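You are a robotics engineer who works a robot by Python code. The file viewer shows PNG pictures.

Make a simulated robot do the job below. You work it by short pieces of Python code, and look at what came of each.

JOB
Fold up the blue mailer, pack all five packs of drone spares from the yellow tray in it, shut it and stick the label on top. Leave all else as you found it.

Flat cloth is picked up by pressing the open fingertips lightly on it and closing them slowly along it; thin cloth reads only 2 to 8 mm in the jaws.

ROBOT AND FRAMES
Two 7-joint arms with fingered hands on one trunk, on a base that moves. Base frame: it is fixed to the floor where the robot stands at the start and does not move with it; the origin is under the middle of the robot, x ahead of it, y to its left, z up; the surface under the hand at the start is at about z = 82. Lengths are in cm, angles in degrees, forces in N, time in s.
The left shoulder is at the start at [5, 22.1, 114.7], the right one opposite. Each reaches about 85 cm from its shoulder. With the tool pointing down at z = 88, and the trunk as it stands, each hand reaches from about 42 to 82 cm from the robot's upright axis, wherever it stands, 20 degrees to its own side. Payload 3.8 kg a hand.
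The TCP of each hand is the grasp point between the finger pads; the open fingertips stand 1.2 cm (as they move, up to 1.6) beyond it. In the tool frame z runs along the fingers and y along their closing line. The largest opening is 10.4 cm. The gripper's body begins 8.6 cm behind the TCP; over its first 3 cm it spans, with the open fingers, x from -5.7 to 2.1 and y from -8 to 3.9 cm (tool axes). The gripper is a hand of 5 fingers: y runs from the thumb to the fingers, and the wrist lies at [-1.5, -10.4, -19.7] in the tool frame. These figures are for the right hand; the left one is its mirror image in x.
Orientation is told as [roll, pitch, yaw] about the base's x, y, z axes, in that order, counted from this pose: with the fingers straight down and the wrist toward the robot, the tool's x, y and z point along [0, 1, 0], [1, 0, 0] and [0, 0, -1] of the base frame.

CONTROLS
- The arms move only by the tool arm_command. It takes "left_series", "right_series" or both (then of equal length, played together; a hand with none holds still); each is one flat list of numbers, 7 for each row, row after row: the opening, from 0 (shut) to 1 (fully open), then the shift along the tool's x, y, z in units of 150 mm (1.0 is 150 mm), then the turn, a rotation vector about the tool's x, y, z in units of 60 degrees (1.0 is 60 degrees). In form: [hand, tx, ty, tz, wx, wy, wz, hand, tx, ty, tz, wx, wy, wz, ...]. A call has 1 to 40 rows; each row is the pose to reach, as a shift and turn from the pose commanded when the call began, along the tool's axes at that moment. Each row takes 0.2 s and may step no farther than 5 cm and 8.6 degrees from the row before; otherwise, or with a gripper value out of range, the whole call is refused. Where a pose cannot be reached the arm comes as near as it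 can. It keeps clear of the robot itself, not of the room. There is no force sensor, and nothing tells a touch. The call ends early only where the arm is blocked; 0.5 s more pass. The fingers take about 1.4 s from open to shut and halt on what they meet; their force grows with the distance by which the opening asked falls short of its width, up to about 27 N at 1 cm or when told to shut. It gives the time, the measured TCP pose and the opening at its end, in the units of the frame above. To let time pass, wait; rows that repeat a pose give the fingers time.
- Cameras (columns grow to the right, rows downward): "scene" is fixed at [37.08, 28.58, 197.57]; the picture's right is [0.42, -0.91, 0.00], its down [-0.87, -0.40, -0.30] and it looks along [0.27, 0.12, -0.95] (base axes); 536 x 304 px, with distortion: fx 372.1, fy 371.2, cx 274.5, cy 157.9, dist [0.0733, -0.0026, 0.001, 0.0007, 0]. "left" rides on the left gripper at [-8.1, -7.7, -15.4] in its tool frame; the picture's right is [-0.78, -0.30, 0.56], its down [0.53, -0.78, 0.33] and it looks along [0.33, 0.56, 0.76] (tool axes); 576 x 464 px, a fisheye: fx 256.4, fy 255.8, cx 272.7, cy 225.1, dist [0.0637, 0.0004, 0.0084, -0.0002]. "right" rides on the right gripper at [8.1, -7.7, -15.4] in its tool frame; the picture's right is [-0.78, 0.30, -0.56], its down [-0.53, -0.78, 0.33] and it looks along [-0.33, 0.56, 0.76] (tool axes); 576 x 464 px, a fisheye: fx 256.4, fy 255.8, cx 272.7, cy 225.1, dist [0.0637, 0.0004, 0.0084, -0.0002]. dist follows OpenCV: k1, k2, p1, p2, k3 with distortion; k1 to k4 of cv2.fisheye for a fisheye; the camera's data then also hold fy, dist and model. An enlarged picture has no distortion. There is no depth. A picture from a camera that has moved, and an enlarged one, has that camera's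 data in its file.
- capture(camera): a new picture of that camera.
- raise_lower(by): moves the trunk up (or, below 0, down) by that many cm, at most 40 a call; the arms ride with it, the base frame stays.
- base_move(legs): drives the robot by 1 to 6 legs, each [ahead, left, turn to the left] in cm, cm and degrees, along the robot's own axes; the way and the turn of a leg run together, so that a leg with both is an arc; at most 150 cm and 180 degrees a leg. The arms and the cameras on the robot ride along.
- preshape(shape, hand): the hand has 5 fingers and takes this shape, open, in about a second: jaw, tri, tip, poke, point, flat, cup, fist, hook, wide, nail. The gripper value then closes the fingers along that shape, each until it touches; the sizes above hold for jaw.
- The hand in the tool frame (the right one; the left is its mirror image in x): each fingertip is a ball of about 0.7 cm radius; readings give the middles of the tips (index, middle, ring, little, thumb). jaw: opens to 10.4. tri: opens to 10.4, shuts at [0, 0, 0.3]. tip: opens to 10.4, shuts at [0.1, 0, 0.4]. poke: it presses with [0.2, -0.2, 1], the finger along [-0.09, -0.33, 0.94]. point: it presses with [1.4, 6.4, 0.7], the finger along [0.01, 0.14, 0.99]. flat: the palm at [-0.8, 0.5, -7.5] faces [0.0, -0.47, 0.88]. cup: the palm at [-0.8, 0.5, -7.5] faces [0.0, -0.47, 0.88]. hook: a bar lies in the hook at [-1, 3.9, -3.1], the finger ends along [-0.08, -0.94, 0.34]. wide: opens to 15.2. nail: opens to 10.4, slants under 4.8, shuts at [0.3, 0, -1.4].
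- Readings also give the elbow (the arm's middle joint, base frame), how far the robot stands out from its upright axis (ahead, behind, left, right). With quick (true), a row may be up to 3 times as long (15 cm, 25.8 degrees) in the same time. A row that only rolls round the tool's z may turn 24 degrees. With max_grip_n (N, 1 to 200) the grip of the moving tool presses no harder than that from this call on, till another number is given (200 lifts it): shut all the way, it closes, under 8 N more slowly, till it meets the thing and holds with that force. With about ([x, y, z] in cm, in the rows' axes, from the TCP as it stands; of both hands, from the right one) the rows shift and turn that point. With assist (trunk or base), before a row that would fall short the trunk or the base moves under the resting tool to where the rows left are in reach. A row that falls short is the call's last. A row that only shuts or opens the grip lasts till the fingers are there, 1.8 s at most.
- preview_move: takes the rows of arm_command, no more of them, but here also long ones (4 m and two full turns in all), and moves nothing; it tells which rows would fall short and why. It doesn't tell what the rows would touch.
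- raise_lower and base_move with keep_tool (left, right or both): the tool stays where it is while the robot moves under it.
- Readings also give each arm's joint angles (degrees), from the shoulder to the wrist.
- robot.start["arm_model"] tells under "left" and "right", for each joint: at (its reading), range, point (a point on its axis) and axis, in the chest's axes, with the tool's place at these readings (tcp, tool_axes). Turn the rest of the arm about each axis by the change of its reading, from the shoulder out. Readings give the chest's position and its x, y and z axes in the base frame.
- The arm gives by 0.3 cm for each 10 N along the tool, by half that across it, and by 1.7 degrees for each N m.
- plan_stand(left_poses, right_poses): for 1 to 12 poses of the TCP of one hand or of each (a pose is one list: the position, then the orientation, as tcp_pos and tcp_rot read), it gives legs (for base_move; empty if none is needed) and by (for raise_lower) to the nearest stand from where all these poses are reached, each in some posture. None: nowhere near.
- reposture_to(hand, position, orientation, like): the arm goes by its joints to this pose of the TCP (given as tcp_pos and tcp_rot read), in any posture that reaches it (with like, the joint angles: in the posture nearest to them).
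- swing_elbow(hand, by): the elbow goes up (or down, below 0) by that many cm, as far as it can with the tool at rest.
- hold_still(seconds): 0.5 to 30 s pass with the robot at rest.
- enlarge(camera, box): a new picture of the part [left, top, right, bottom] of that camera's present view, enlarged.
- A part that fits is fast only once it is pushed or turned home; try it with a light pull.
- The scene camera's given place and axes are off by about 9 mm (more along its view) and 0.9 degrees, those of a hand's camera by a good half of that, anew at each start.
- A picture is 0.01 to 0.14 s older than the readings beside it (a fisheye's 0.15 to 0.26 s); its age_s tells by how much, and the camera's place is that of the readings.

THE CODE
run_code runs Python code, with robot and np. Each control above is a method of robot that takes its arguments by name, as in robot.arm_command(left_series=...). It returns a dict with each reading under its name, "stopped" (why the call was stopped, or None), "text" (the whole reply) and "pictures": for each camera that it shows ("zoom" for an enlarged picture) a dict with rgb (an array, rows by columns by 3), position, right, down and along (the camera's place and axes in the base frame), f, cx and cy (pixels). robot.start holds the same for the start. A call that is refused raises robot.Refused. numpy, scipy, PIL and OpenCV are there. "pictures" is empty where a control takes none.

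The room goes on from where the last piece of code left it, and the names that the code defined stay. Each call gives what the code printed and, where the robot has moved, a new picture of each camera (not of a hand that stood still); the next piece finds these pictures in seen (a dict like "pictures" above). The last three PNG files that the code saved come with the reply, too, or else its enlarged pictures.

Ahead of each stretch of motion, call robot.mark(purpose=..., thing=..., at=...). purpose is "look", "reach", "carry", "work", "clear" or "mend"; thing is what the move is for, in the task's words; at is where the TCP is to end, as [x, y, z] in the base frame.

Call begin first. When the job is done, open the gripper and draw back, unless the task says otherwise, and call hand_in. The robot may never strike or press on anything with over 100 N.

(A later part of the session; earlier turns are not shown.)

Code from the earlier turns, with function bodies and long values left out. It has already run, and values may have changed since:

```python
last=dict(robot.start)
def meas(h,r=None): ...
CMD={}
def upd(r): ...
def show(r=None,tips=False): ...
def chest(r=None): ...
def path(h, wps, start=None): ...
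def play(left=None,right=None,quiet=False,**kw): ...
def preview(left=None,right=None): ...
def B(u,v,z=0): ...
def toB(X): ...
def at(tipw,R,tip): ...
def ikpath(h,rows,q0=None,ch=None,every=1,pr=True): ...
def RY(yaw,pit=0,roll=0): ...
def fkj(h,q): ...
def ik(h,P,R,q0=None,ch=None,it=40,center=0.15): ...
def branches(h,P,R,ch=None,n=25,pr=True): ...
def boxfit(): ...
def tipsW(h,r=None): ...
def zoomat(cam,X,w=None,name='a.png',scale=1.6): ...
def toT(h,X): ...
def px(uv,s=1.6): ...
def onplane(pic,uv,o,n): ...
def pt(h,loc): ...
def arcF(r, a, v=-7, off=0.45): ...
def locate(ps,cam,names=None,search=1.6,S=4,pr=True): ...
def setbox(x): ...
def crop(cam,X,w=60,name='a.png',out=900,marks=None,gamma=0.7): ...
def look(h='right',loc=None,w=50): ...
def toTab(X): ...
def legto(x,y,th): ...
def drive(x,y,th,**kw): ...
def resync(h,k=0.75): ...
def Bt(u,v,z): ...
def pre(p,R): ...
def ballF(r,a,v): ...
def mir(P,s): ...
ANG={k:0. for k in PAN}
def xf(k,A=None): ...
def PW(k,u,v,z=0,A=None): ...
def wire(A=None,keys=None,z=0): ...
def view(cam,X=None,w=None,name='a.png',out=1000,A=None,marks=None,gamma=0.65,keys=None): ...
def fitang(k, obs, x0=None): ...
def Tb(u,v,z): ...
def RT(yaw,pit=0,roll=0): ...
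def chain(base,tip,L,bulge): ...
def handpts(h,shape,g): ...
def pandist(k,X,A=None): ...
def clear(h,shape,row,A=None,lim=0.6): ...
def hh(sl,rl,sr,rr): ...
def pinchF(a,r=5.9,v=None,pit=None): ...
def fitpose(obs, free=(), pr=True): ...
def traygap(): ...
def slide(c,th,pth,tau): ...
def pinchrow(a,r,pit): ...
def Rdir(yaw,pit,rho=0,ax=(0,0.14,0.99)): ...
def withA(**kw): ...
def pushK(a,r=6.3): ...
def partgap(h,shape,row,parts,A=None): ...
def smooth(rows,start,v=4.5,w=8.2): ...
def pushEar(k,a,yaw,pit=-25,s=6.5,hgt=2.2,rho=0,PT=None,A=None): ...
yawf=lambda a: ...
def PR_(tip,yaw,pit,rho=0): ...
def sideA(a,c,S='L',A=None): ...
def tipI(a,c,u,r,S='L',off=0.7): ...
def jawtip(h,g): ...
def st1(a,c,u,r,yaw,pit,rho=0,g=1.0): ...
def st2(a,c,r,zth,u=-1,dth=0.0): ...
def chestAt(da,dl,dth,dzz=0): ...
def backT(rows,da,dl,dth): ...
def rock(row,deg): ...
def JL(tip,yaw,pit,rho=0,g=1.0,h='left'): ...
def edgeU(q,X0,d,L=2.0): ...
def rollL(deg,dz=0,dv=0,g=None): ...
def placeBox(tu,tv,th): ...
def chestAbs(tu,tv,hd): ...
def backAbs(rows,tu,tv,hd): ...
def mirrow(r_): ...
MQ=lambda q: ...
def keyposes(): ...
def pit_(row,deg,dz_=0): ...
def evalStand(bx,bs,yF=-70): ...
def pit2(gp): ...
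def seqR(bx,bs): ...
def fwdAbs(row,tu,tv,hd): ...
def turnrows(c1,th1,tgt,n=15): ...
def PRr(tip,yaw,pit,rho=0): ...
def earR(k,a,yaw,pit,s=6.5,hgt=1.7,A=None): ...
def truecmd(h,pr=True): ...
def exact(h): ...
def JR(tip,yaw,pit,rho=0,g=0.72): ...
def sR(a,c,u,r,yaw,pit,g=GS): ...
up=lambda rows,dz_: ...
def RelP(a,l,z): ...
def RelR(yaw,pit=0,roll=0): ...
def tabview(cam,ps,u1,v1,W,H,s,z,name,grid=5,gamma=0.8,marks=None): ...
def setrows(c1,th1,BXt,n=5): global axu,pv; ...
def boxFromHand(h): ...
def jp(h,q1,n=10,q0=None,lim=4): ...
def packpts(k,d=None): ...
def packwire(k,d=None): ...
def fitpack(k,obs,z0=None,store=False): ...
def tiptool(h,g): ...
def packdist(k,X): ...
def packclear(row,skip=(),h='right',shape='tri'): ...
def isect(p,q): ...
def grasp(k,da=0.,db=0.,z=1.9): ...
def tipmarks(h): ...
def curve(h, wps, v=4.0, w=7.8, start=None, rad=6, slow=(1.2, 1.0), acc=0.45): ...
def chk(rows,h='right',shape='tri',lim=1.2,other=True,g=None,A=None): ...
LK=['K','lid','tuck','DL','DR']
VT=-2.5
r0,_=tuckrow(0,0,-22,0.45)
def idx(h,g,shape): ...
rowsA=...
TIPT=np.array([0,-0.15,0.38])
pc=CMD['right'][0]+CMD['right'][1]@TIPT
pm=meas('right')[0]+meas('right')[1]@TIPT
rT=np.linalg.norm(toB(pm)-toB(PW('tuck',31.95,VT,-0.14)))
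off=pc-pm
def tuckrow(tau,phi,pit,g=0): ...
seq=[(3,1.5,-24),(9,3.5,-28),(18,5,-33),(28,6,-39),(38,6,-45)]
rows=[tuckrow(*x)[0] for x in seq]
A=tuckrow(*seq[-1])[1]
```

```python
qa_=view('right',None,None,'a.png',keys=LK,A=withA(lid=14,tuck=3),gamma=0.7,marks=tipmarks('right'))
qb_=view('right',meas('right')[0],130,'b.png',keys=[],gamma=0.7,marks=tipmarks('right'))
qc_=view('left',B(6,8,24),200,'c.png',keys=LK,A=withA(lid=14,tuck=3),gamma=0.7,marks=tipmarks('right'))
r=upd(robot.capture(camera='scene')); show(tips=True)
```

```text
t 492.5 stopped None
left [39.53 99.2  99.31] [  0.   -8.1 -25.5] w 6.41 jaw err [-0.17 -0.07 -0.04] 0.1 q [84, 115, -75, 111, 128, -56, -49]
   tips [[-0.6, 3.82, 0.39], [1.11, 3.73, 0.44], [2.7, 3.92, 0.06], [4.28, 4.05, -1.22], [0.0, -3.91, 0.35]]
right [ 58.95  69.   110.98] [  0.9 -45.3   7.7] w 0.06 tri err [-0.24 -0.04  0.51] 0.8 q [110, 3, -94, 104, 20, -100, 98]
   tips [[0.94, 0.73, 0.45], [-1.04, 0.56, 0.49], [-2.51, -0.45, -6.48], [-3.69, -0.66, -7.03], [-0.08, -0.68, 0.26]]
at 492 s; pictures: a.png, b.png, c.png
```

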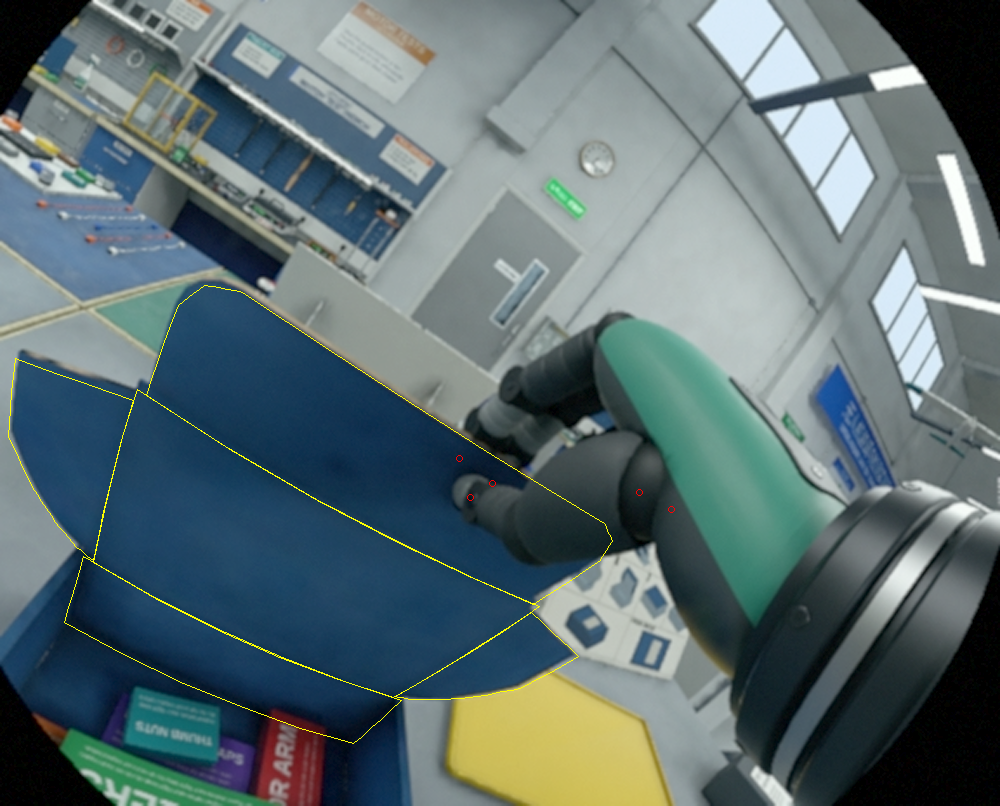

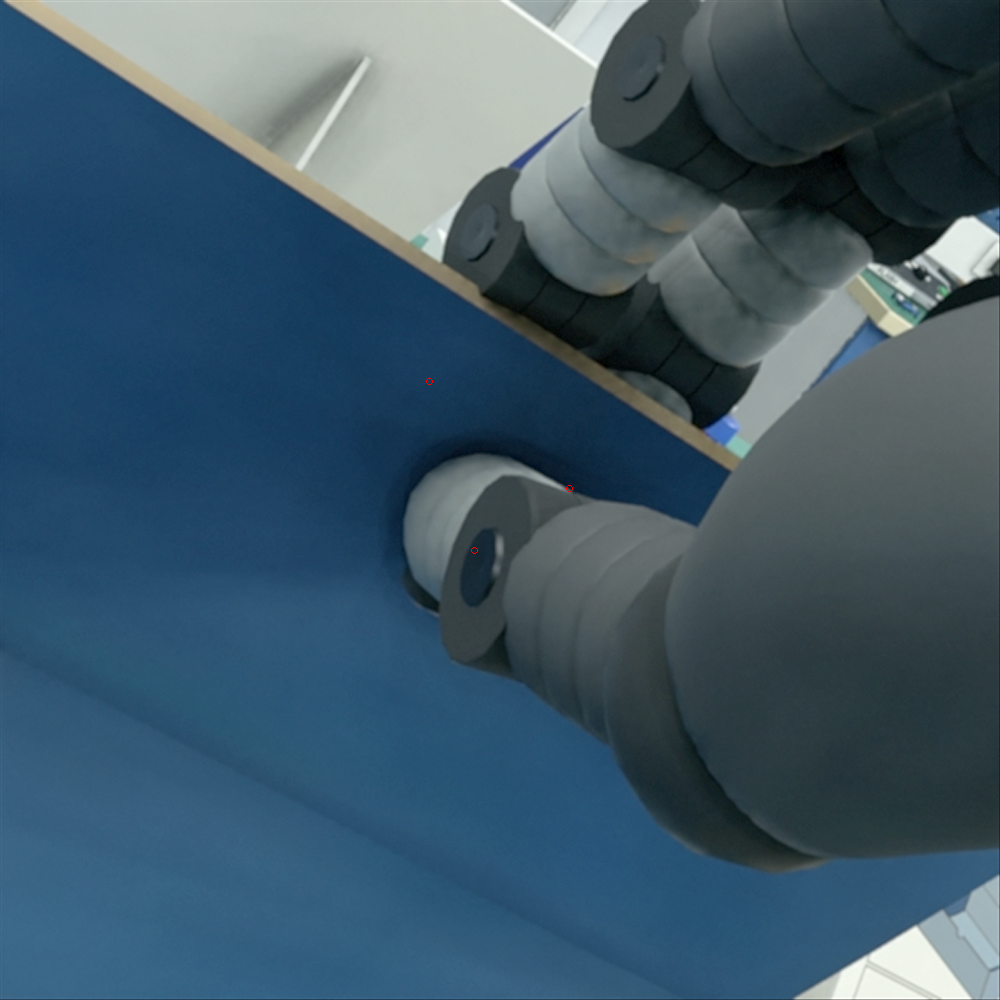

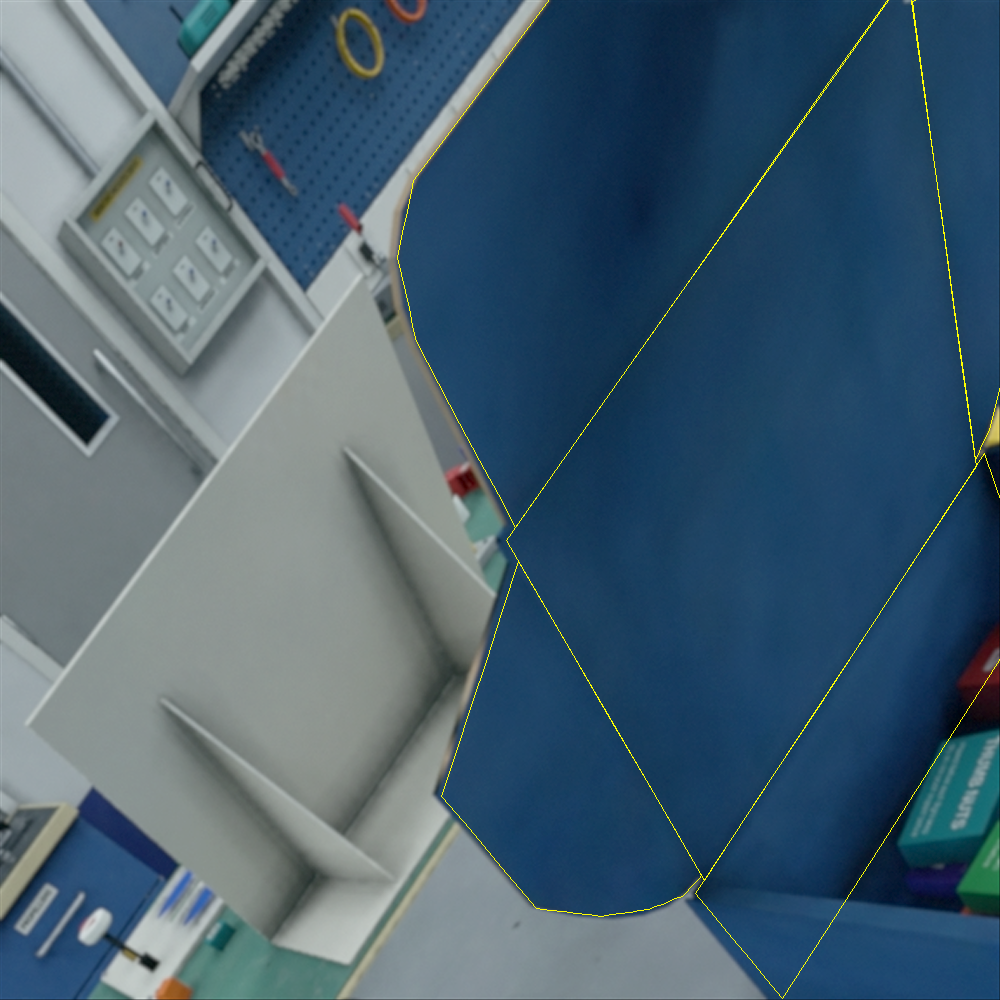

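```python
pc=CMD['right'][0]+CMD['right'][1]@TIPT
rows=[[at(pc,RY(0,p_),TIPT),RY(0,p_),0] for p_ in (-49,-55,-61)]
robot.mark(purpose='work',thing='tuck flap of the blue mailer',at=[float(x) for x in tuckrow(92,6,-78)[0][0]])
play(right=rows,max_grip_n=200); show(tips=True)
qb_=view('right',meas('right')[0],130,'b.png',keys=[],gamma=0.7,marks=tipmarks('right'))
qc_=view('left',B(6,3,20),300,'c.png',keys=LK+['F'],A=withA(lid=7,tuck=30),gamma=0.7,marks=tipmarks('right'))
```

```text
t 493.7 stopped None
left [39.56 99.24 99.3 ] [  0.   -8.1 -25.5] w 6.41 jaw err [-0.14 -0.03 -0.05] 0.1 q [84, 115, -75, 111, 128, -56, -48]
right [ 58.91  69.   110.61] [  0.2 -61.1   8.2] w 0.0 tri err [-0.18 -0.03  0.2 ] 0.4 q [112, 0, -104, 105, 6, -104, 106]
t 493.7 stopped None
left [39.56 99.24 99.3 ] [  0.   -8.1 -25.5] w 6.41 jaw err [-0.14 -0.03 -0.05] 0.1 q [84, 115, -75, 111, 128, -56, -48]
   tips [[-0.6, 3.82, 0.39], [1.11, 3.73, 0.44], [2.7, 3.92, 0.06], [4.28, 4.05, -1.22], [0.0, -3.91, 0.35]]
right [ 58.91  69.   110.61] [  0.2 -61.1   8.2] w 0.0 tri err [-0.18 -0.03  0.2 ] 0.4 q [112, 0, -104, 105, 6, -104, 106]
   tips [[0.4, 0.63, 0.47], [-0.9, 0.62, 0.48], [-2.56, -0.37, -6.5], [-3.69, -0.66, -7.03], [-0.24, -0.46, 0.2]]
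at 494 s; pictures: scene, right, b.png, c.png
```

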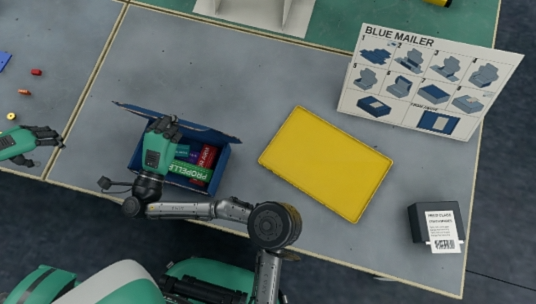

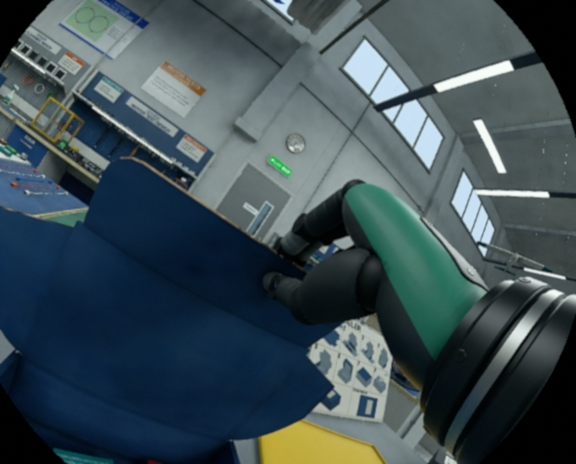

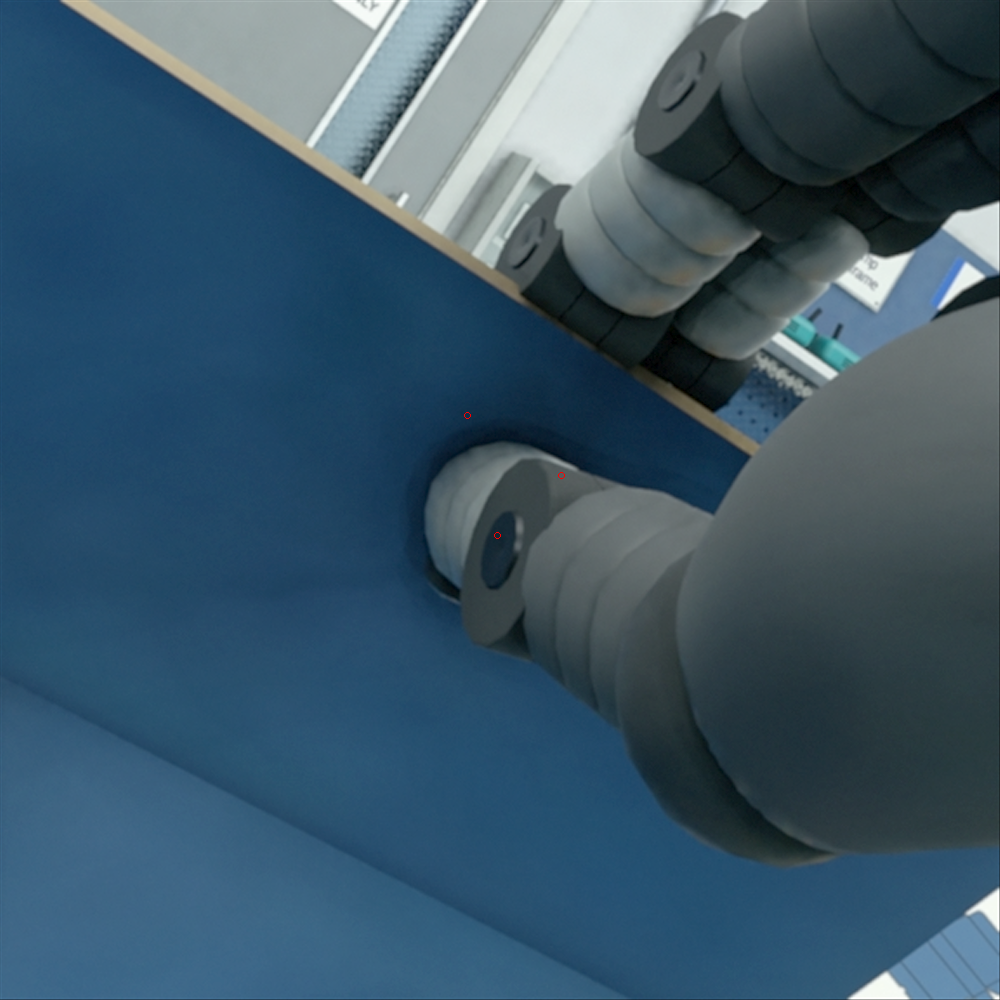

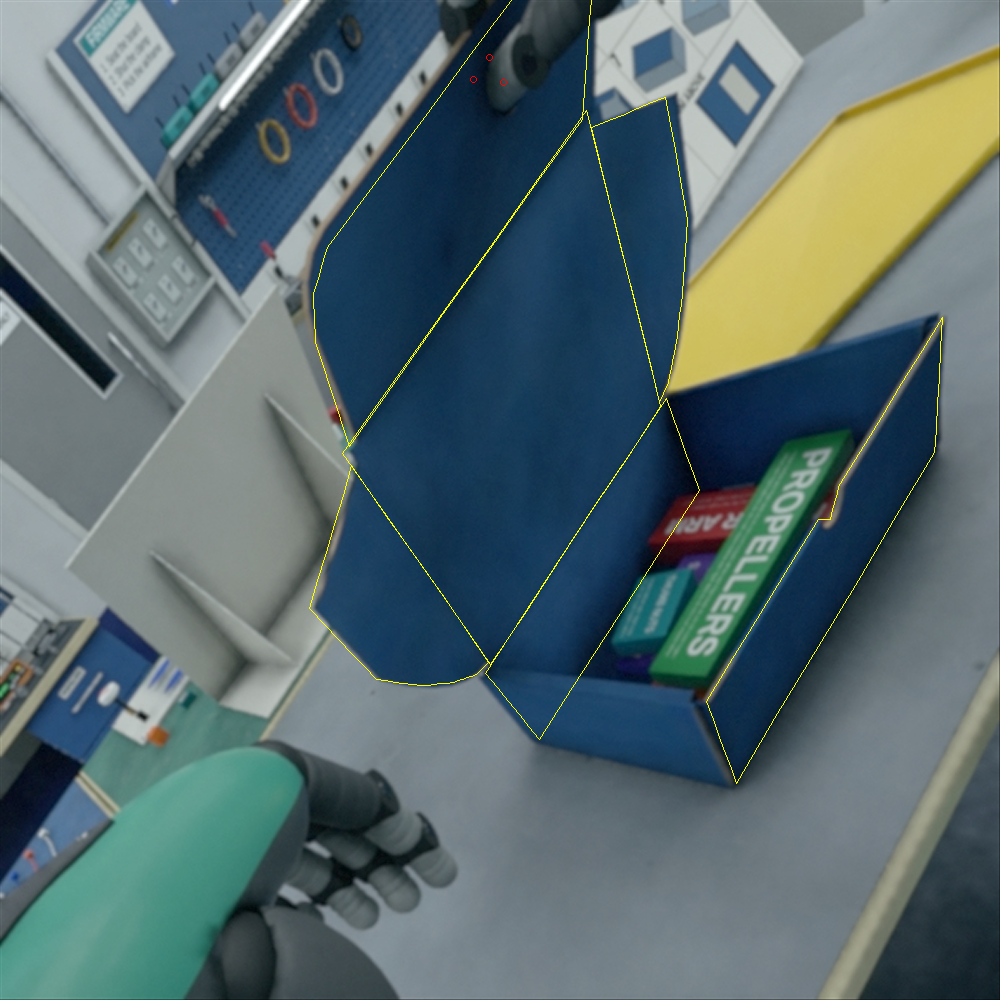

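```python
pm=meas('right')[0]+meas('right')[1]@TIPT
for lid_ in (8,9,10):
    c=toB(PW('tuck',31.95,VT,-0.14,withA(lid=lid_))); d=toB(pm)-c; print(lid_,np.linalg.norm(d).round(2),(np.degrees(np.arctan2(-d[0],d[2]))-lid_+1.06).round(1))
rT=5.2; off=np.zeros(3)
seq=[(35,8,-66),(46,7,-71),(57,6.5,-76),(68,6,-81),(78,6,-85),(87,6,-88),(93,6,-90)]
rows=[tuckrow(*x)[0] for x in seq]; print(toB(CMD['right'][0]).round(2),[toB(r_[0]).round(2).tolist() for r_ in rows])
q=None
for x,r_ in zip(seq,rows):
    q=ikpath('right',[r_],q); print('   ',clear('right','tri',r_,tuckrow(*x)[1],lim=2))
r=preview(right=rows)
```

```text
8 5.49 29.7
9 5.36 26.1
10 5.24 22.3
[ 3.02 -2.5  28.06] [[2.78, -2.5, 27.75], [2.41, -2.5, 27.1], [2.0, -2.5, 26.29], [1.75, -2.5, 25.39], [1.54, -2.5, 24.48], [1.49, -2.5, 23.65], [1.53, -2.5, 23.09]]
right max err 0.00 end q [86, 3, -90, 104, -26, -102, 84] elbow [ 45.81  32.69 107.67]
    tuck:idx2 0.6 tuck:idx3 0.2 tuck:idxT -0.1 tuck:mid2 0.7 tuck:mid3 0.2 tuck:midT -0.1 tuck:ring2 1.2 tuck:ring3 1.2 tuck:th2 1.6 tuck:th3 0.6 tuck:thT -0.3
right max err 0.00 end q [61, 0, -76, 104, -54, -87, 71] elbow [40.68 32.98 96.86]
    tuck:idx2 0.8 tuck:idx3 0.3 tuck:idxT -0.0 tuck:mid2 0.9 tuck:mid3 0.3 tuck:midT -0.0 tuck:ring2 1.1 tuck:ring3 1.1 tuck:th2 1.5 tuck:th3 0.5 tuck:thT -0.2
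right max err 0.00 end q [50, -1, -71, 102, -68, -78, 71] elbow [36.94 33.15 92.86]
    tuck:idx2 1.0 tuck:idx3 0.4 tuck:idxT -0.0 tuck:mid2 1.1 tuck:mid3 0.4 tuck:midT -0.0 tuck:ring2 1.1 tuck:ring3 1.1 tuck:th2 1.4 tuck:th3 0.5 tuck:thT -0.2
right max err 0.00 end q [45, -1, -71, 100, -78, -74, 75] elbow [35.37 32.82 91.46]
    tuck:idx2 1.1 tuck:idx3 0.5 tuck:idxT -0.0 tuck:mid2 1.3 tuck:mid3 0.5 tuck:midT 0.0 tuck:ring2 1.0 tuck:ring3 1.0 tuck:th2 1.2 tuck:th3 0.4 tuck:thT -0.2
right max err 0.00 end q [44, -1, -71, 97, -84, -73, 80] elbow [34.71 32.48 90.87]
    tuck:idx2 1.3 tuck:idx3 0.6 tuck:idxT 0.0 tuck:mid2 1.5 tuck:mid3 0.6 tuck:midT 0.0 tuck:ring2 1.1 tuck:ring3 1.1 tuck:th2 1.0 tuck:th3 0.4 tuck:thT -0.2
right max err 0.00 end q [43, 0, -72, 94, -89, -73, 85] elbow [34.48 32.27 90.65]
    tuck:idx2 1.5 tuck:idx3 0.6 tuck:idxT 0.0 tuck:mid2 1.6 tuck:mid3 0.7 tuck:midT 0.0 tuck:ring2 1.1 tuck:ring3 1.1 tuck:th2 0.8 tuck:th3 0.3 tuck:thT -0.2
right max err 0.00 end q [43, 0, -72, 92, -92, -73, 87] elbow [34.45 32.18 90.61]
    tuck:idx2 1.6 tuck:idx3 0.7 tuck:idxT 0.0 tuck:mid2 1.7 tuck:mid3 0.7 tuck:midT 0.0 tuck:ring2 1.2 tuck:ring3 1.2 tuck:th2 0.7 tuck:th3 0.2 tuck:thT -0.3
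every row is in reach
right fingertips at the last pose, as now bent (base frame): [[58.0, 69.3, 106.1], [58.3, 68.0, 106.0], [51.6, 65.4, 105.0], [51.2, 64.2, 104.8], [57.9, 68.7, 104.9]]
at 494 s; pictures: scene
```

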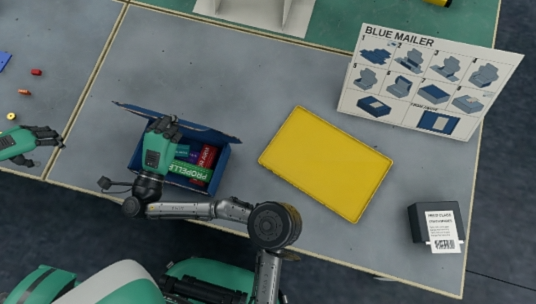

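```python
rT=5.3
rows=[tuckrow(*x)[0] for x in seq]
robot.mark(purpose='work',thing='tuck flap of the blue mailer',at=[float(x) for x in rows[-1][0]])
play(right=rows); show(tips=True)
A=tuckrow(*seq[-1])[1]
qc_=view('left',B(4,3,18),300,'c.png',keys=LK+['F'],A=A,gamma=0.7,marks=tipmarks('right'))
```

```text
t 495.6 stopped None
left [39.68 99.09 99.38] [  0.   -8.  -25.5] w 6.41 jaw err [-0.02 -0.18  0.03] 0.1 q [84, 115, -75, 111, 128, -56, -48]
right [ 57.4   68.73 105.6 ] [ 159.7  -89.8 -151.4] w 0.0 tri err [-0.12 -0.08  0.17] 0.4 q [94, -5, -118, 93, -37, -115, 106]
t 495.6 stopped None
left [39.68 99.09 99.38] [  0.   -8.  -25.5] w 6.41 jaw err [-0.02 -0.18  0.03] 0.1 q [84, 115, -75, 111, 128, -56, -48]
   tips [[-0.6, 3.82, 0.39], [1.11, 3.73, 0.44], [2.7, 3.92, 0.06], [4.28, 4.05, -1.22], [0.0, -3.91, 0.35]]
right [ 57.4   68.73 105.6 ] [ 159.7  -89.8 -151.4] w 0.0 tri err [-0.12 -0.08  0.17] 0.4 q [94, -5, -118, 93, -37, -115, 106]
   tips [[0.82, 0.38, 0.28], [-0.85, 0.47, 0.36], [-2.56, -0.37, -6.5], [-3.69, -0.66, -7.03], [-0.12, -0.64, 0.26]]
at 496 s; pictures: scene, right, c.png
```

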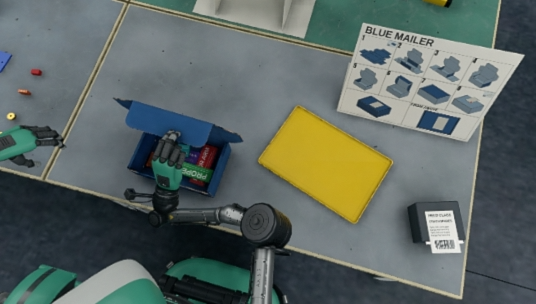

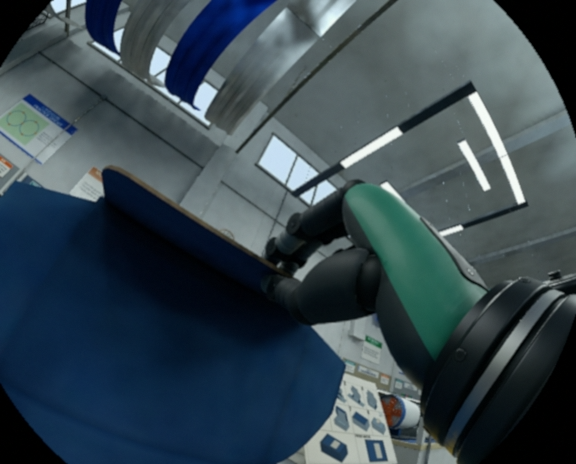

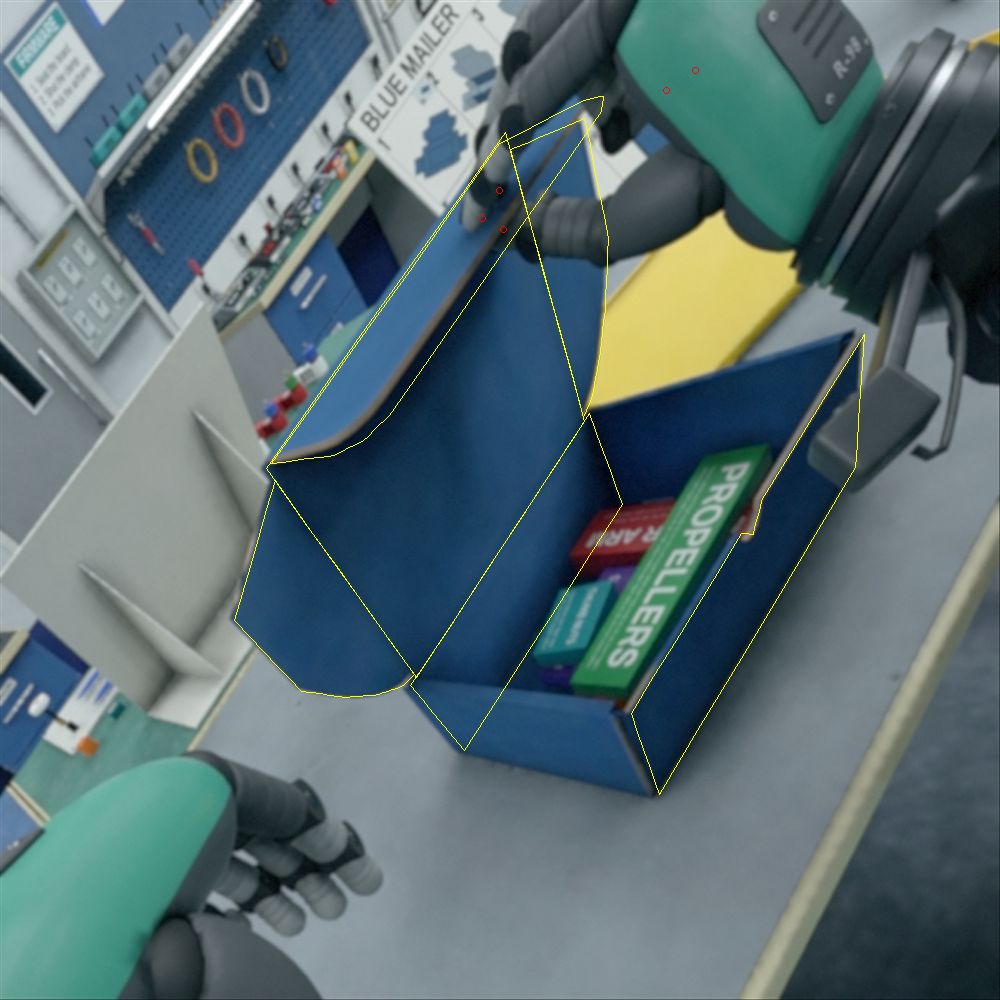

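```python
SHP={'right':'tri','left':'jaw'}; SG={'right':-1,'left':1}
for h in SHP:
    S,N=handpts(h,SHP[h],1.0); print(h,[S[N==n][0].round(2).tolist() for n in('idx1','idx2','idx3','idxT')])
def IT(h,g=1.0): return idx(h,g,SHP[h])
def fl(h,u,v,z,al,pit,g=1.0):
    R_=RY(-SG[h]*al,pit); return [at(B(u,SG[h]*v,z),R_,IT(h,g)),R_,g]
Arest=withA(lid=0.5,tuck=55)
pre={h:fl(h,10.0,20.3,17.3,22,-52) for h in SHP}
rowsR=curve('right',[(B(-3.5,-3,23),RY(0,-86),1),(B(-3,-21,18),RY(12,-66),1),(pre['right'][0]+(B(-3,-1.5,0)-B(0,0,0)),RY(20,-55),1),pre['right']],rad=4)
rowsL=curve('left',[(pre['left'][0]+(B(-4,3,0)-B(0,0,0)),RY(-24,-46),1),pre['left']],rad=4,v=2.5)
for r_ in rowsR+rowsL: r_[2]=1.0
chk(rowsR,lim=1.5,A=Arest); chk(rowsL,'left','jaw',lim=1.5,A=Arest,other=False)
r=preview(left=rowsL,right=rowsR)
```

```text
right [[0.6, 3.2, -7.9, 1.0], [0.7, 5.57, -4.31, 0.85], [0.79, 6.15, -1.93, 0.8], [0.9, 5.9, 0.3, 0.7]]
left [[-0.6, 3.2, -7.9, 1.0], [-0.6, 5.58, -4.32, 0.85], [-0.6, 6.12, -1.93, 0.8], [-0.6, 5.8, 0.3, 0.7]]
0 [-0.1 -2.7 23.1] 1.00  
1 [-2.3 -3.5 22.9] 1.00  
2 [-3.4 -6.7 22. ] 1.00  
3 [ -3.3 -10.5  20.9] 1.00  
4 [ -3.2 -14.4  19.8] 1.00  
5 [ -3.  -18.2  18.7] 1.00  
6 [ -1.5 -21.4  16.9] 1.00  
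7 [  1.3 -23.   14.7] 1.00  
8 [  3.8 -23.6  13.2] 1.00  
9 [  5.7 -23.1  12.8] 1.00  
10 [  6.8 -22.6  12.8] 1.00 DR:idx2 1.5 DR:idx3 1.4 
right max err 0.00 end q [27, 43, -41, 123, -21, -35, 64] elbow [30.24  9.84 93.23]
0 [-10.6  29.7  16.6] 1.00  
1 [-8.7 29.  16.1] 1.00  
2 [-6.5 28.3 15.5] 1.00  
3 [-4.3 27.6 14.9] 1.00  
4 [-2.1 26.9 14.3] 1.00  
5 [ 0.1 26.1 13.6] 1.00  
6 [ 2.3 25.2 13.2] 1.00  
7 [ 4.3 24.  13. ] 1.00  
8 [ 5.8 23.  12.9] 1.00  
9 [ 6.7 22.3 12.9] 1.00 DL:idx2 1.4 DL:idx3 1.3 
left max err 3.81 end q [142, 102, -145, 109, 162, -9, -86] elbow [  4.56  98.41 109.18]
left hand would fall short: row 8, 9, 10, 11 (row 8: joint 3, 5 at its end (1 is at the shoulder); short by 1.8 cm and 3.0 degrees; another posture of the arm reaches the last pose; with assist the robot looks for a place from which the rows are in reach)
left fingertips at the last pose, as now bent (base frame): [[61.7, 92.9, 98.0], [62.1, 94.5, 98.0], [62.3, 96.1, 98.3], [61.9, 97.9, 99.2], [57.2, 94.6, 92.0]]
right fingertips at the last pose, as now bent (base frame): [[65.6, 50.6, 95.3], [66.5, 49.2, 95.2], [62.2, 44.8, 98.8], [62.4, 43.5, 99.0], [65.4, 49.4, 94.5]]
at 496 s; pictures: scene
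```

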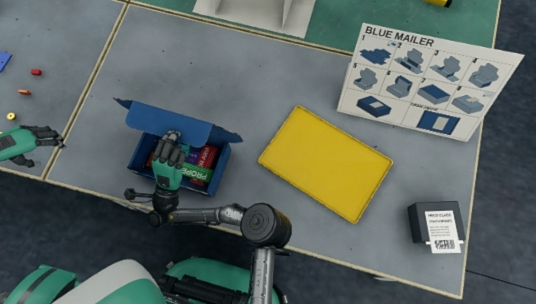

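```python
w1=pre['left']; w2=fl('left',3.2,12.3,18,35,-45); w3=fl('left',-3,12.3,9.6,35,-30); w4=[B(9.5,4,6),RY(-86,0),0.8]; w35=[B(2,20,10),RY(-60,-10),0.8]
sols=branches('left',w1[0],w1[1],n=40)
for q in sols:
    print('from',q.round()); cur=w1; qq=q
    for w in (w2,w3,w35,w4):
        rows=path('left',[w],cur); qq=ikpath('left',rows,qq); cur=rows[-1]
    jp('left',q,n=6,lim=3)
```

```text
[56, 91, -72, 102, 59, 26, 24] margin 42 elbow [  8.  99. 113.]
    [13, 22, 30, 102, 86, -53, -57] margin 42 elbow [13. 83. 88.]
    [-16, 80, 7, 102, 36, 19, 40] margin 42 elbow [  7.  99. 109.]
    [-6, 61, 12, 102, -34, 19, 96] margin 42 elbow [  6.  95. 100.]
    [-19, 84, 7, 102, -134, -21, -148] margin 24 elbow [  7.  99. 110.]
    [55, 91, -72, 102, -121, -26, -156] margin 15 elbow [  8.  99. 113.]
    [129, 13, 144, 102, 133, 94, 31] margin 2 elbow [ 35.  82. 126.]
from [ 56.  91. -72. 102.  59.  26.  24.]
left max err 0.00 end q [46, 100, -62, 116, 38, 24, 44] elbow [  5.53  98.87 116.95]
left max err 0.00 end q [38, 108, -63, 123, 35, 19, 43] elbow [  4.03  97.96 120.51]
left max err 0.00 end q [-32, 119, 13, 86, -8, 50, 89] elbow [ 18.26  96.9  123.43]
left max err 0.35 end q [-64, 145, 45, 65, -19, 59, 91] elbow [ 32.59  88.93 119.6 ]
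  tcp [ 6. 18. 17.] z [ 0.1 -0.1 -1. ] wrist [-4. 27. 35.] 
  tcp [11. 20. 15.] z [ 0.2  0.  -1. ] wrist [-2. 26. 33.] 
  tcp [16. 22. 14.] z [ 0.3  0.1 -1. ] wrist [ 0. 25. 30.] 
  tcp [20. 22. 14.] z [ 0.4  0.1 -0.9] wrist [ 2. 24. 27.] 
  tcp [23. 19. 14.] z [ 0.6  0.  -0.8] wrist [ 3. 23. 24.] 
  tcp [25. 15. 14.] z [ 0.7 -0.1 -0.7] wrist [ 4. 21. 21.] 
  tcp [24. 10. 13.] z [ 0.7 -0.3 -0.6] wrist [ 5. 20. 17.] DL:idx1 2.8 DL:idx2 1.5 DL:idx3 1.4 DL:idxT 1.3
from [ 13.  22.  30. 102.  86. -53. -57.]
left max err 0.00 end q [3, 27, 29, 116, 90, -61, -48] elbow [ 8.51 84.68 88.61]
left max err 0.00 end q [-13, 29, 33, 123, 85, -64, -46] elbow [ 1.63 84.54 90.11]
left max err 0.00 end q [38, 61, -14, 86, 102, -79, -57] elbow [ 16.21  96.64 102.66]
left max err 0.00 end q [75, 37, -57, 63, 99, -83, -69] elbow [ 31.19  89.4  105.48]
  tcp [ 6. 18. 17.] z [ 0.1 -0.1 -1. ] wrist [-4. 27. 35.] 
  tcp [14. 11. 19.] z [ 0.2 -0.  -1. ] wrist [ 4. 20. 37.] 
  tcp [19.  2. 21.] z [ 0.4 -0.1 -0.9] wrist [ 9. 13. 38.] lid:lit3 2.8 lid:litT 2.6 lid:ring2 2.7 lid:ring3 2.6 lid:ringT 2.6 tuck:lit2 2.
  tcp [22. -4. 24.] z [ 0.5 -0.2 -0.8] wrist [11. 10. 37.] lid:idx3 2.5 lid:idxT 2.0 lid:mid2 2.9 lid:mid3 1.7 lid:midT 1.0 lid:ring3 2.2 l
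  tcp [25. -5. 25.] z [ 0.6 -0.4 -0.7] wrist [12. 11. 34.] lid:idx3 2.8 lid:idxT 1.9 lid:midT 2.7 lid:th2 2.7 lid:th3 1.9 lid:thT 1.2 tuck:
  tcp [27.  0. 22.] z [ 0.7 -0.4 -0.6] wrist [10. 15. 27.] lid:idx2 2.1 lid:idx3 1.3 lid:idxT 1.0 lid:mid2 3.0 lid:mid3 2.4 lid:midT 2.2 li
  tcp [24. 10. 13.] z [ 0.7 -0.3 -0.6] wrist [ 5. 20. 17.] DL:idx1 2.8 DL:idx2 1.5 DL:idx3 1.4 DL:idxT 1.3
from [-16.  80.   7. 102.  36.  19.  40.]
left max err 0.00 end q [-33, 70, 32, 116, -30, 22, 100] elbow [  2.54  97.18 106.09]
left max err 0.00 end q [-33, 52, 35, 123, -77, 39, 132] elbow [-2.15 92.35 99.81]
left max err 0.00 end q [-32, 118, 15, 86, -10, 50, 91] elbow [ 18.01  97.13 122.96]
left max err 0.35 end q [-64, 145, 45, 65, -19, 59, 91] elbow [ 32.59  88.93 119.6 ]
  tcp [ 6. 18. 17.] z [ 0.1 -0.1 -1. ] wrist [-4. 27. 35.] 
  tcp [12. 20. 17.] z [ 0.2  0.1 -1. ] wrist [ 0. 24. 35.] 
  tcp [19. 19. 16.] z [ 0.3  0.2 -0.9] wrist [ 4. 21. 33.] 
  tcp [24. 16. 16.] z [ 0.5  0.1 -0.9] wrist [ 6. 19. 30.] 
  tcp [27. 13. 16.] z [ 0.6  0.  -0.8] wrist [ 7. 18. 26.] 
  tcp [27. 11. 15.] z [ 0.7 -0.2 -0.7] wrist [ 7. 18. 21.] DL:idx1 2.4 DL:idx2 2.5 DL:idx3 3.0
  tcp [24. 10. 13.] z [ 0.7 -0.3 -0.6] wrist [ 5. 20. 17.] DL:idx1 2.8 DL:idx2 1.5 DL:idx3 1.4 DL:idxT 1.3
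from [ -6.  61.  12. 102. -34.  19.  96.]
left max err 0.00 end q [-30, 68, 30, 116, -36, 24, 105] elbow [  2.46  96.78 104.91]
left max err 0.00 end q [-32, 52, 35, 123, -77, 39, 132] elbow [-2.15 92.31 99.75]
left max err 0.00 end q [-32, 118, 15, 86, -10, 50, 91] elbow [ 18.01  97.12 122.96]
left max err 0.35 end q [-64, 145, 45, 65, -19, 59, 91] elbow [ 32.59  88.93 119.6 ]
  tcp [ 6. 18. 17.] z [ 0.1 -0.1 -1. ] wrist [-4. 27. 35.] 
  tcp [14. 20. 17.] z [ 0.2  0.2 -1. ] wrist [ 2. 23. 35.] 
  tcp [23. 19. 19.] z [ 0.4  0.2 -0.9] wrist [ 6. 19. 34.] 
  tcp [29. 14. 21.] z [ 0.6  0.1 -0.8] wrist [ 8. 16. 30.] 
  tcp [30. 10. 22.] z [ 0.8 -0.1 -0.6] wrist [ 9. 15. 27.] 
  tcp [29.  8. 20.] z [ 0.8 -0.2 -0.5] wrist [ 8. 17. 22.] DL:th2 2.8 DL:th3 2.3 DL:thT 2.3
  tcp [24. 10. 13.] z [ 0.7 -0.3 -0.6] wrist [ 5. 20. 17.] DL:idx1 2.8 DL:idx2 1.5 DL:idx3 1.4 DL:idxT 1.3
from [ -19.   84.    7.  102. -134.  -21. -148.]
left max err 1.06 end q [-64, 80, 53, 116, -162, -20, -123] elbow [  3.76  98.52 111.42]
left max err 4.47 end q [-64, 71, 43, 125, -162, -9, -136] elbow [ -0.36  96.95 109.63]
left max err 7.60 end q [-31, 142, -11, 86, -147, -54, -117] elbow [ 24.29  90.88 129.75]
left max err 5.33 end q [-52, 145, 21, 78, -162, -48, -117] elbow [ 30.52  89.46 123.86]
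  tcp [ 6. 18. 17.] z [ 0.1 -0.1 -1. ] wrist [-4. 27. 35.] 
  tcp [11. 31. 17.] z [ 0.3  0.7 -0.6] wrist [-0. 24. 35.] 
  tcp [19. 36. 25.] z [0.6 0.8 0.1] wrist [ 3. 22. 33.] 
  tcp [26. 30. 32.] z [0.8 0.2 0.5] wrist [ 6. 20. 30.] 
  tcp [28. 19. 32.] z [ 0.8 -0.5  0.3] wrist [ 7. 19. 26.] 
  tcp [27. 10. 24.] z [ 0.7 -0.6 -0.2] wrist [ 7. 19. 21.] DL:th3 2.8 DL:thT 2.1
  tcp [24. 10. 13.] z [ 0.7 -0.3 -0.6] wrist [ 5. 20. 17.] DL:idx1 2.8 DL:idx2 1.5 DL:idx3 1.4 DL:idxT 1.3
from [  55.   91.  -72.  102. -121.  -26. -156.]
left max err 0.00 end q [33, 102, -51, 116, -135, -26, -141] elbow [  6.16  98.81 118.22]
left max err 0.00 end q [26, 111, -54, 123, -133, -21, -146] elbow [  5.44  97.78 122.33]
left max err 0.00 end q [-31, 142, -11, 86, -147, -54, -117] elbow [ 24.29  90.88 129.75]
left max err 5.33 end q [-52, 145, 21, 78, -162, -48, -117] elbow [ 30.52  89.46 123.86]
  tcp [ 6. 18. 17.] z [ 0.1 -0.1 -1. ] wrist [-4. 27. 35.] 
  tcp [ 9. 31. 14.] z [ 0.3  0.7 -0.7] wrist [-2. 26. 33.] 
  tcp [13. 40. 20.] z [ 0.5  0.8 -0. ] wrist [ 0. 25. 30.] 
  tcp [20. 37. 27.] z [0.8 0.4 0.4] wrist [ 2. 24. 27.] 
  tcp [25. 27. 29.] z [ 0.9 -0.3  0.3] wrist [ 3. 23. 24.] 
  tcp [26. 16. 24.] z [ 0.8 -0.5 -0.2] wrist [ 4. 21. 21.] 
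  tcp [24. 10. 13.] z [ 0.7 -0.3 -0.6] wrist [ 5. 20. 17.] DL:idx1 2.8 DL:idx2 1.5 DL:idx3 1.4 DL:idxT 1.3
from [129.  13. 144. 102. 133.  94.  31.]
left max err 0.00 end q [139, 9, 143, 116, 115, 95, 26] elbow [ 32.7   79.88 130.89]
left max err 0.00 end q [136, 7, 140, 123, 110, 88, 18] elbow [ 33.64  79.6  129.76]
left max err 0.00 end q [123, -4, 126, 86, 95, 93, 44] elbow [ 37.69  75.12 124.55]
left max err 0.00 end q [111, -20, 125, 63, 94, 91, 53] elbow [ 39.62  67.27 118.51]
  tcp [ 6. 18. 17.] z [ 0.1 -0.1 -1. ] wrist [-4. 27. 35.] 
  tcp [14.  7. 58.] z [ 0.9 -0.3 -0.4] wrist [-6. 18. 57.] 
  tcp [-20.   5.  86.] z [ 0.6 -0.5  0.6] wrist [-23.  16.  67.] 
  tcp [-57.  26.  73.] z [-0.5 -0.2  0.8] wrist [-39.  24.  60.] 
  tcp [-51.  51.  33.] z [-0.9  0.5 -0. ] wrist [-38.  34.  41.] 
  tcp [-8. 46.  7.] z [ 0.   0.6 -0.8] wrist [-19.  36.  24.] 
  tcp [24. 10. 13.] z [ 0.7 -0.3 -0.6] wrist [ 5. 20. 17.] DL:idx1 2.8 DL:idx2 1.5 DL:idx3 1.4 DL:idxT 1.3
at 496 s; pictures: none, as the robot has not moved
```

```python
def selfmotion(h,q,P,R,dz,n=30):
    cp,cR=chest(); q=np.array(q,float); out=[]
    for i in range(n):
        p,r,pts,J=fkj(h,q); nv=np.linalg.svd(J)[2][-1]
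        e1=(cp+cR@fkj(h,q+nv*0.5)[2][3])[2]-(cp+cR@pts[3])[2]
        q,e=ik(h,P,R,q+nv*8*np.sign(e1*dz),center=0,it=10); out.append((q.copy(),cp+cR@fkj(h,q)[2][3],e))
    return out
o=selfmotion('left',last['left_joint angles'],CMD['left'][0],CMD['left'][1],-1,n=24)
print(last['left_elbow'])
for q,el,e in o[::2]:
    print(q.round(),el.round(),round(e,2),end='  -> '); ikpath('left',rowsL,q)
```

```text
[-3.14, 96.04, 117.44]
[ 90. 114. -79. 110. 126. -58. -47.] [ -3.  96. 116.] 0.0  -> left max err 3.81 end q [142, 102, -145, 109, 162, -9, -86] elbow [  4.56  98.41 109.18]
[102. 114. -87. 110. 121. -62. -44.] [ -3.  96. 114.] 0.0  -> left max err 3.81 end q [142, 102, -145, 109, 162, -9, -86] elbow [  4.56  98.41 109.18]
[114. 114. -95. 110. 116. -66. -42.] [ -2.  96. 111.] 0.0  -> left max err 3.81 end q [142, 102, -145, 109, 162, -9, -86] elbow [  4.56  98.41 109.18]
[ 126.  114. -103.  110.  112.  -70.  -40.] [ -2.  96. 109.] 0.0  -> left max err 3.81 end q [142, 102, -145, 109, 162, -9, -86] elbow [  4.56  98.41 109.18]
[ 138.  116. -111.  110.  107.  -74.  -38.] [ -1.  96. 107.] 0.0  -> left max err 3.81 end q [142, 102, -145, 109, 162, -9, -86] elbow [  4.56  98.41 109.18]
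[ 150.  118. -118.  110.  102.  -80.  -37.] [  0.  96. 104.] 0.0  -> left max err 3.81 end q [142, 102, -145, 109, 162, -9, -86] elbow [  4.56  98.41 109.18]
[ 162.  122. -124.  110.   97.  -86.  -36.] [  2.  95. 101.] 0.0  -> left max err 3.81 end q [142, 102, -145, 109, 162, -9, -86] elbow [  4.56  98.41 109.18]
[ 168.  124. -127.  110.   94.  -89.  -35.] [  3.  95. 100.] 0.0  -> left max err 3.81 end q [142, 102, -145, 109, 162, -9, -86] elbow [  4.56  98.41 109.18]
[ 168.  124. -127.  110.   94.  -89.  -35.] [  3.  95. 100.] 0.0  -> left max err 3.81 end q [142, 102, -145, 109, 162, -9, -86] elbow [  4.56  98.41 109.18]
[ 168.  124. -127.  110.   94.  -89.  -35.] [  3.  95. 100.] 0.0  -> left max err 3.81 end q [142, 102, -145, 109, 162, -9, -86] elbow [  4.56  98.41 109.18]
[ 168.  124. -127.  110.   94.  -89.  -35.] [  3.  95. 100.] 0.0  -> left max err 3.81 end q [142, 102, -145, 109, 162, -9, -86] elbow [  4.56  98.41 109.18]
[ 168.  124. -127.  110.   94.  -89.  -35.] [  3.  95. 100.] 0.0  -> left max err 3.81 end q [142, 102, -145, 109, 162, -9, -86] elbow [  4.56  98.41 109.18]
at 496 s; pictures: none, as the robot has not moved
```

```python
def jrows(h,q1,n=12,q0=None,g=1.0):
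    q0=np.array(last[h+'_joint angles']) if q0 is None else np.array(q0); cp,cR=chest(); out=[]
    for s in np.linspace(0,1,n+1):
        p,r,pts,_=fkj(h,q0+(q1-q0)*s); out.append([cp+cR@p,cR@r,g])
    return out
def mind(h,shape,row,A):
    S,N=handpts(h,shape,row[2]); X=row[0]+S[:,:3]@row[1].T
    return min(min((pandist(k,X,A)-S[:,3]).min() for k in ('lid','tuck','DL','DR','SL','SR','F')),(X[:,2]-S[:,3]-82.08).min())
Anow=withA(lid=5,tuck=88)
for (u,v,z,al,pit) in [(4,24,18,28,-40),(0,26,18,32,-30),(-3,28,17,35,-20),(7,23,17.5,24,-48)]:
    w=fl('left',u,v,z,al,pit)
    q,e=ik('left',w[0],w[1],[13,30,25,105,90,-53,-57])
    cands=[q]+[x[0] for x in selfmotion('left',q,w[0],w[1],+1,n=16)[1::2]]
    print((u,v,z))
    for qq in cands:
        R_=jrows('left',qq,g=0.6); L_=sum(np.linalg.norm(R_[i+1][0]-R_[i][0]) for i in range(12))
        qe=ikpath('left',path('left',[w1],w),qq,pr=False)
        print('  ',qq.round(),'len %.0f'%L_,'clear %.1f'%min(mind('left','jaw',r_,Anow) for r_ in R_),'hh',min(float(hh('jaw',r_,'tri',CMD['right']).split()[0]) for r_ in R_),'->',qe.round())
```

```text
(4, 24, 18)
   [  5.  37.  37. 103.  93. -65. -49.] len 42 clear -0.9 hh 8.3 -> [ 12.  23.  29. 102.  87. -52. -57.]
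   [ -2.  45.  35. 103. 102. -56. -51.] len 40 clear -0.9 hh 8.9 -> [ 11.  25.  28. 102.  89. -50. -57.]
   [-10.  52.  34. 103. 111. -49. -53.] len 37 clear -0.9 hh 9.8 -> [ 10.  26.  27. 102.  90. -49. -57.]
   [-18.  58.  35. 103. 120. -42. -58.] len 36 clear -0.6 hh 10.6 -> [  9.  27.  26. 102.  91. -48. -57.]
   [-26.  64.  38. 103. 130. -37. -63.] len 34 clear -0.8 hh 11.2 -> [  9.  28.  26. 102.  92. -47. -57.]
   [-35.  68.  42. 103. 139. -34. -69.] len 34 clear -0.3 hh 11.4 -> [  9.  29.  26. 102.  93. -46. -57.]
   [-44.  71.  48. 103. 148. -31. -75.] len 34 clear -0.1 hh 11.4 -> [  8.  29.  25. 102.  93. -46. -57.]
   [-54.  74.  54. 103. 157. -30. -81.] len 35 clear -0.0 hh 11.0 -> [  8.  30.  25. 102.  94. -45. -57.]
   [-61.  75.  60. 103. 162. -29. -85.] len 35 clear -0.0 hh 10.7 -> [  8.  30.  25. 102.  94. -45. -57.]
(0, 26, 18)
   [ -1.  47.  42. 102.  98. -73. -47.] len 37 clear -0.6 hh 10.9 -> [ 11.  24.  28. 102.  88. -51. -57.]
   [-10.  53.  43. 102. 106. -65. -49.] len 35 clear -0.6 hh 11.4 -> [ 11.  24.  28. 102.  89. -50. -57.]
   [-20.  59.  45. 102. 114. -59. -51.] len 34 clear 0.1 hh 11.9 -> [ 11.  25.  28. 102.  89. -50. -57.]
   [-31.  64.  50. 102. 121. -53. -55.] len 33 clear 0.6 hh 12.2 -> [ 10.  26.  27. 102.  90. -49. -57.]
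   [-42.  67.  56. 102. 129. -49. -59.] len 33 clear 0.7 hh 12.3 -> [ 10.  26.  27. 102.  90. -49. -57.]
   [-53.  70.  63. 102. 135. -46. -63.] len 34 clear 0.9 hh 12.2 -> [ 10.  26.  27. 102.  90. -49. -57.]
   [-64.  71.  70. 102. 142. -43. -66.] len 34 clear 1.0 hh 11.8 -> [ 10.  26.  27. 102.  91. -48. -57.]
   [-64.  71.  70. 102. 141. -43. -66.] len 34 clear 1.0 hh 11.8 -> [ 10.  26.  27. 102.  91. -48. -57.]
   [-64.  71.  70. 102. 141. -43. -66.] len 34 clear 1.0 hh 11.8 -> [ 10.  26.  27. 102.  91. -48. -57.]
(-3, 28, 17)
   [ -7.  55.  45. 100. 100. -80. -47.] len 33 clear 2.2 hh 13.9 -> [ 11.  24.  28. 102.  88. -51. -57.]
   [-17.  60.  49. 100. 107. -73. -49.] len 32 clear 2.6 hh 14.1 -> [ 11.  24.  28. 102.  89. -51. -57.]
   [-29.  64.  54. 100. 114. -67. -51.] len 31 clear 2.7 hh 14.0 -> [ 11.  25.  28. 102.  89. -50. -57.]
   [-40.  67.  60. 100. 120. -62. -54.] len 31 clear 2.7 hh 13.6 -> [ 11.  25.  28. 102.  89. -50. -57.]
   [-52.  70.  67. 100. 126. -59. -56.] len 32 clear 2.6 hh 13.2 -> [ 11.  25.  28. 102.  89. -50. -57.]
   [-64.  71.  75. 100. 131. -56. -59.] len 33 clear 2.6 hh 12.7 -> [ 11.  25.  28. 102.  89. -50. -57.]
   [-64.  71.  75. 100. 131. -56. -59.] len 33 clear 2.6 hh 12.7 -> [ 11.  25.  28. 102.  89. -50. -57.]
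   [-64.  71.  75. 100. 131. -56. -59.] len 33 clear 2.6 hh 12.7 -> [ 11.  25.  28. 102.  89. -50. -57.]
   [-64.  71.  75. 100. 131. -56. -59.] len 33 clear 2.6 hh 12.7 -> [ 11.  25.  28. 102.  89. -50. -57.]
(7, 23, 17.5)
   [  8.  29.  33. 102.  91. -57. -55.] len 48 clear -0.7 hh 7.0 -> [ 12.  23.  29. 102.  87. -52. -57.]
   [  2.  37.  30. 102. 100. -49. -56.] len 44 clear -0.9 hh 7.5 -> [ 10.  26.  27. 102.  90. -49. -57.]
   [ -3.  45.  27. 102. 109. -41. -58.] len 42 clear -0.9 hh 8.4 -> [  9.  28.  26. 102.  92. -46. -57.]
   [ -8.  52.  26. 102. 120. -35. -63.] len 39 clear -1.0 hh 9.5 -> [  8.  31.  25. 102.  95. -44. -57.]
   [-13.  58.  25. 102. 131. -30. -70.] len 37 clear -1.0 hh 10.3 -> [  7.  32.  24. 102.  96. -43. -57.]
   [-18.  63.  25. 102. 142. -26. -78.] len 36 clear -1.0 hh 10.6 -> [  6.  33.  23. 102.  97. -42. -57.]
   [-23.  67.  26. 102. 154. -24. -86.] len 35 clear -0.9 hh 10.8 -> [  6.  34.  23. 102.  98. -41. -57.]
   [-27.  70.  27. 102. 162. -23. -92.] len 35 clear -0.8 hh 10.8 -> [  6.  34.  23. 102.  98. -41. -58.]
   [-27.  70.  27. 102. 162. -23. -92.] len 35 clear -0.8 hh 10.8 -> [  6.  34.  23. 102.  98. -41. -58.]
at 496 s; pictures: none, as the robot has not moved
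```

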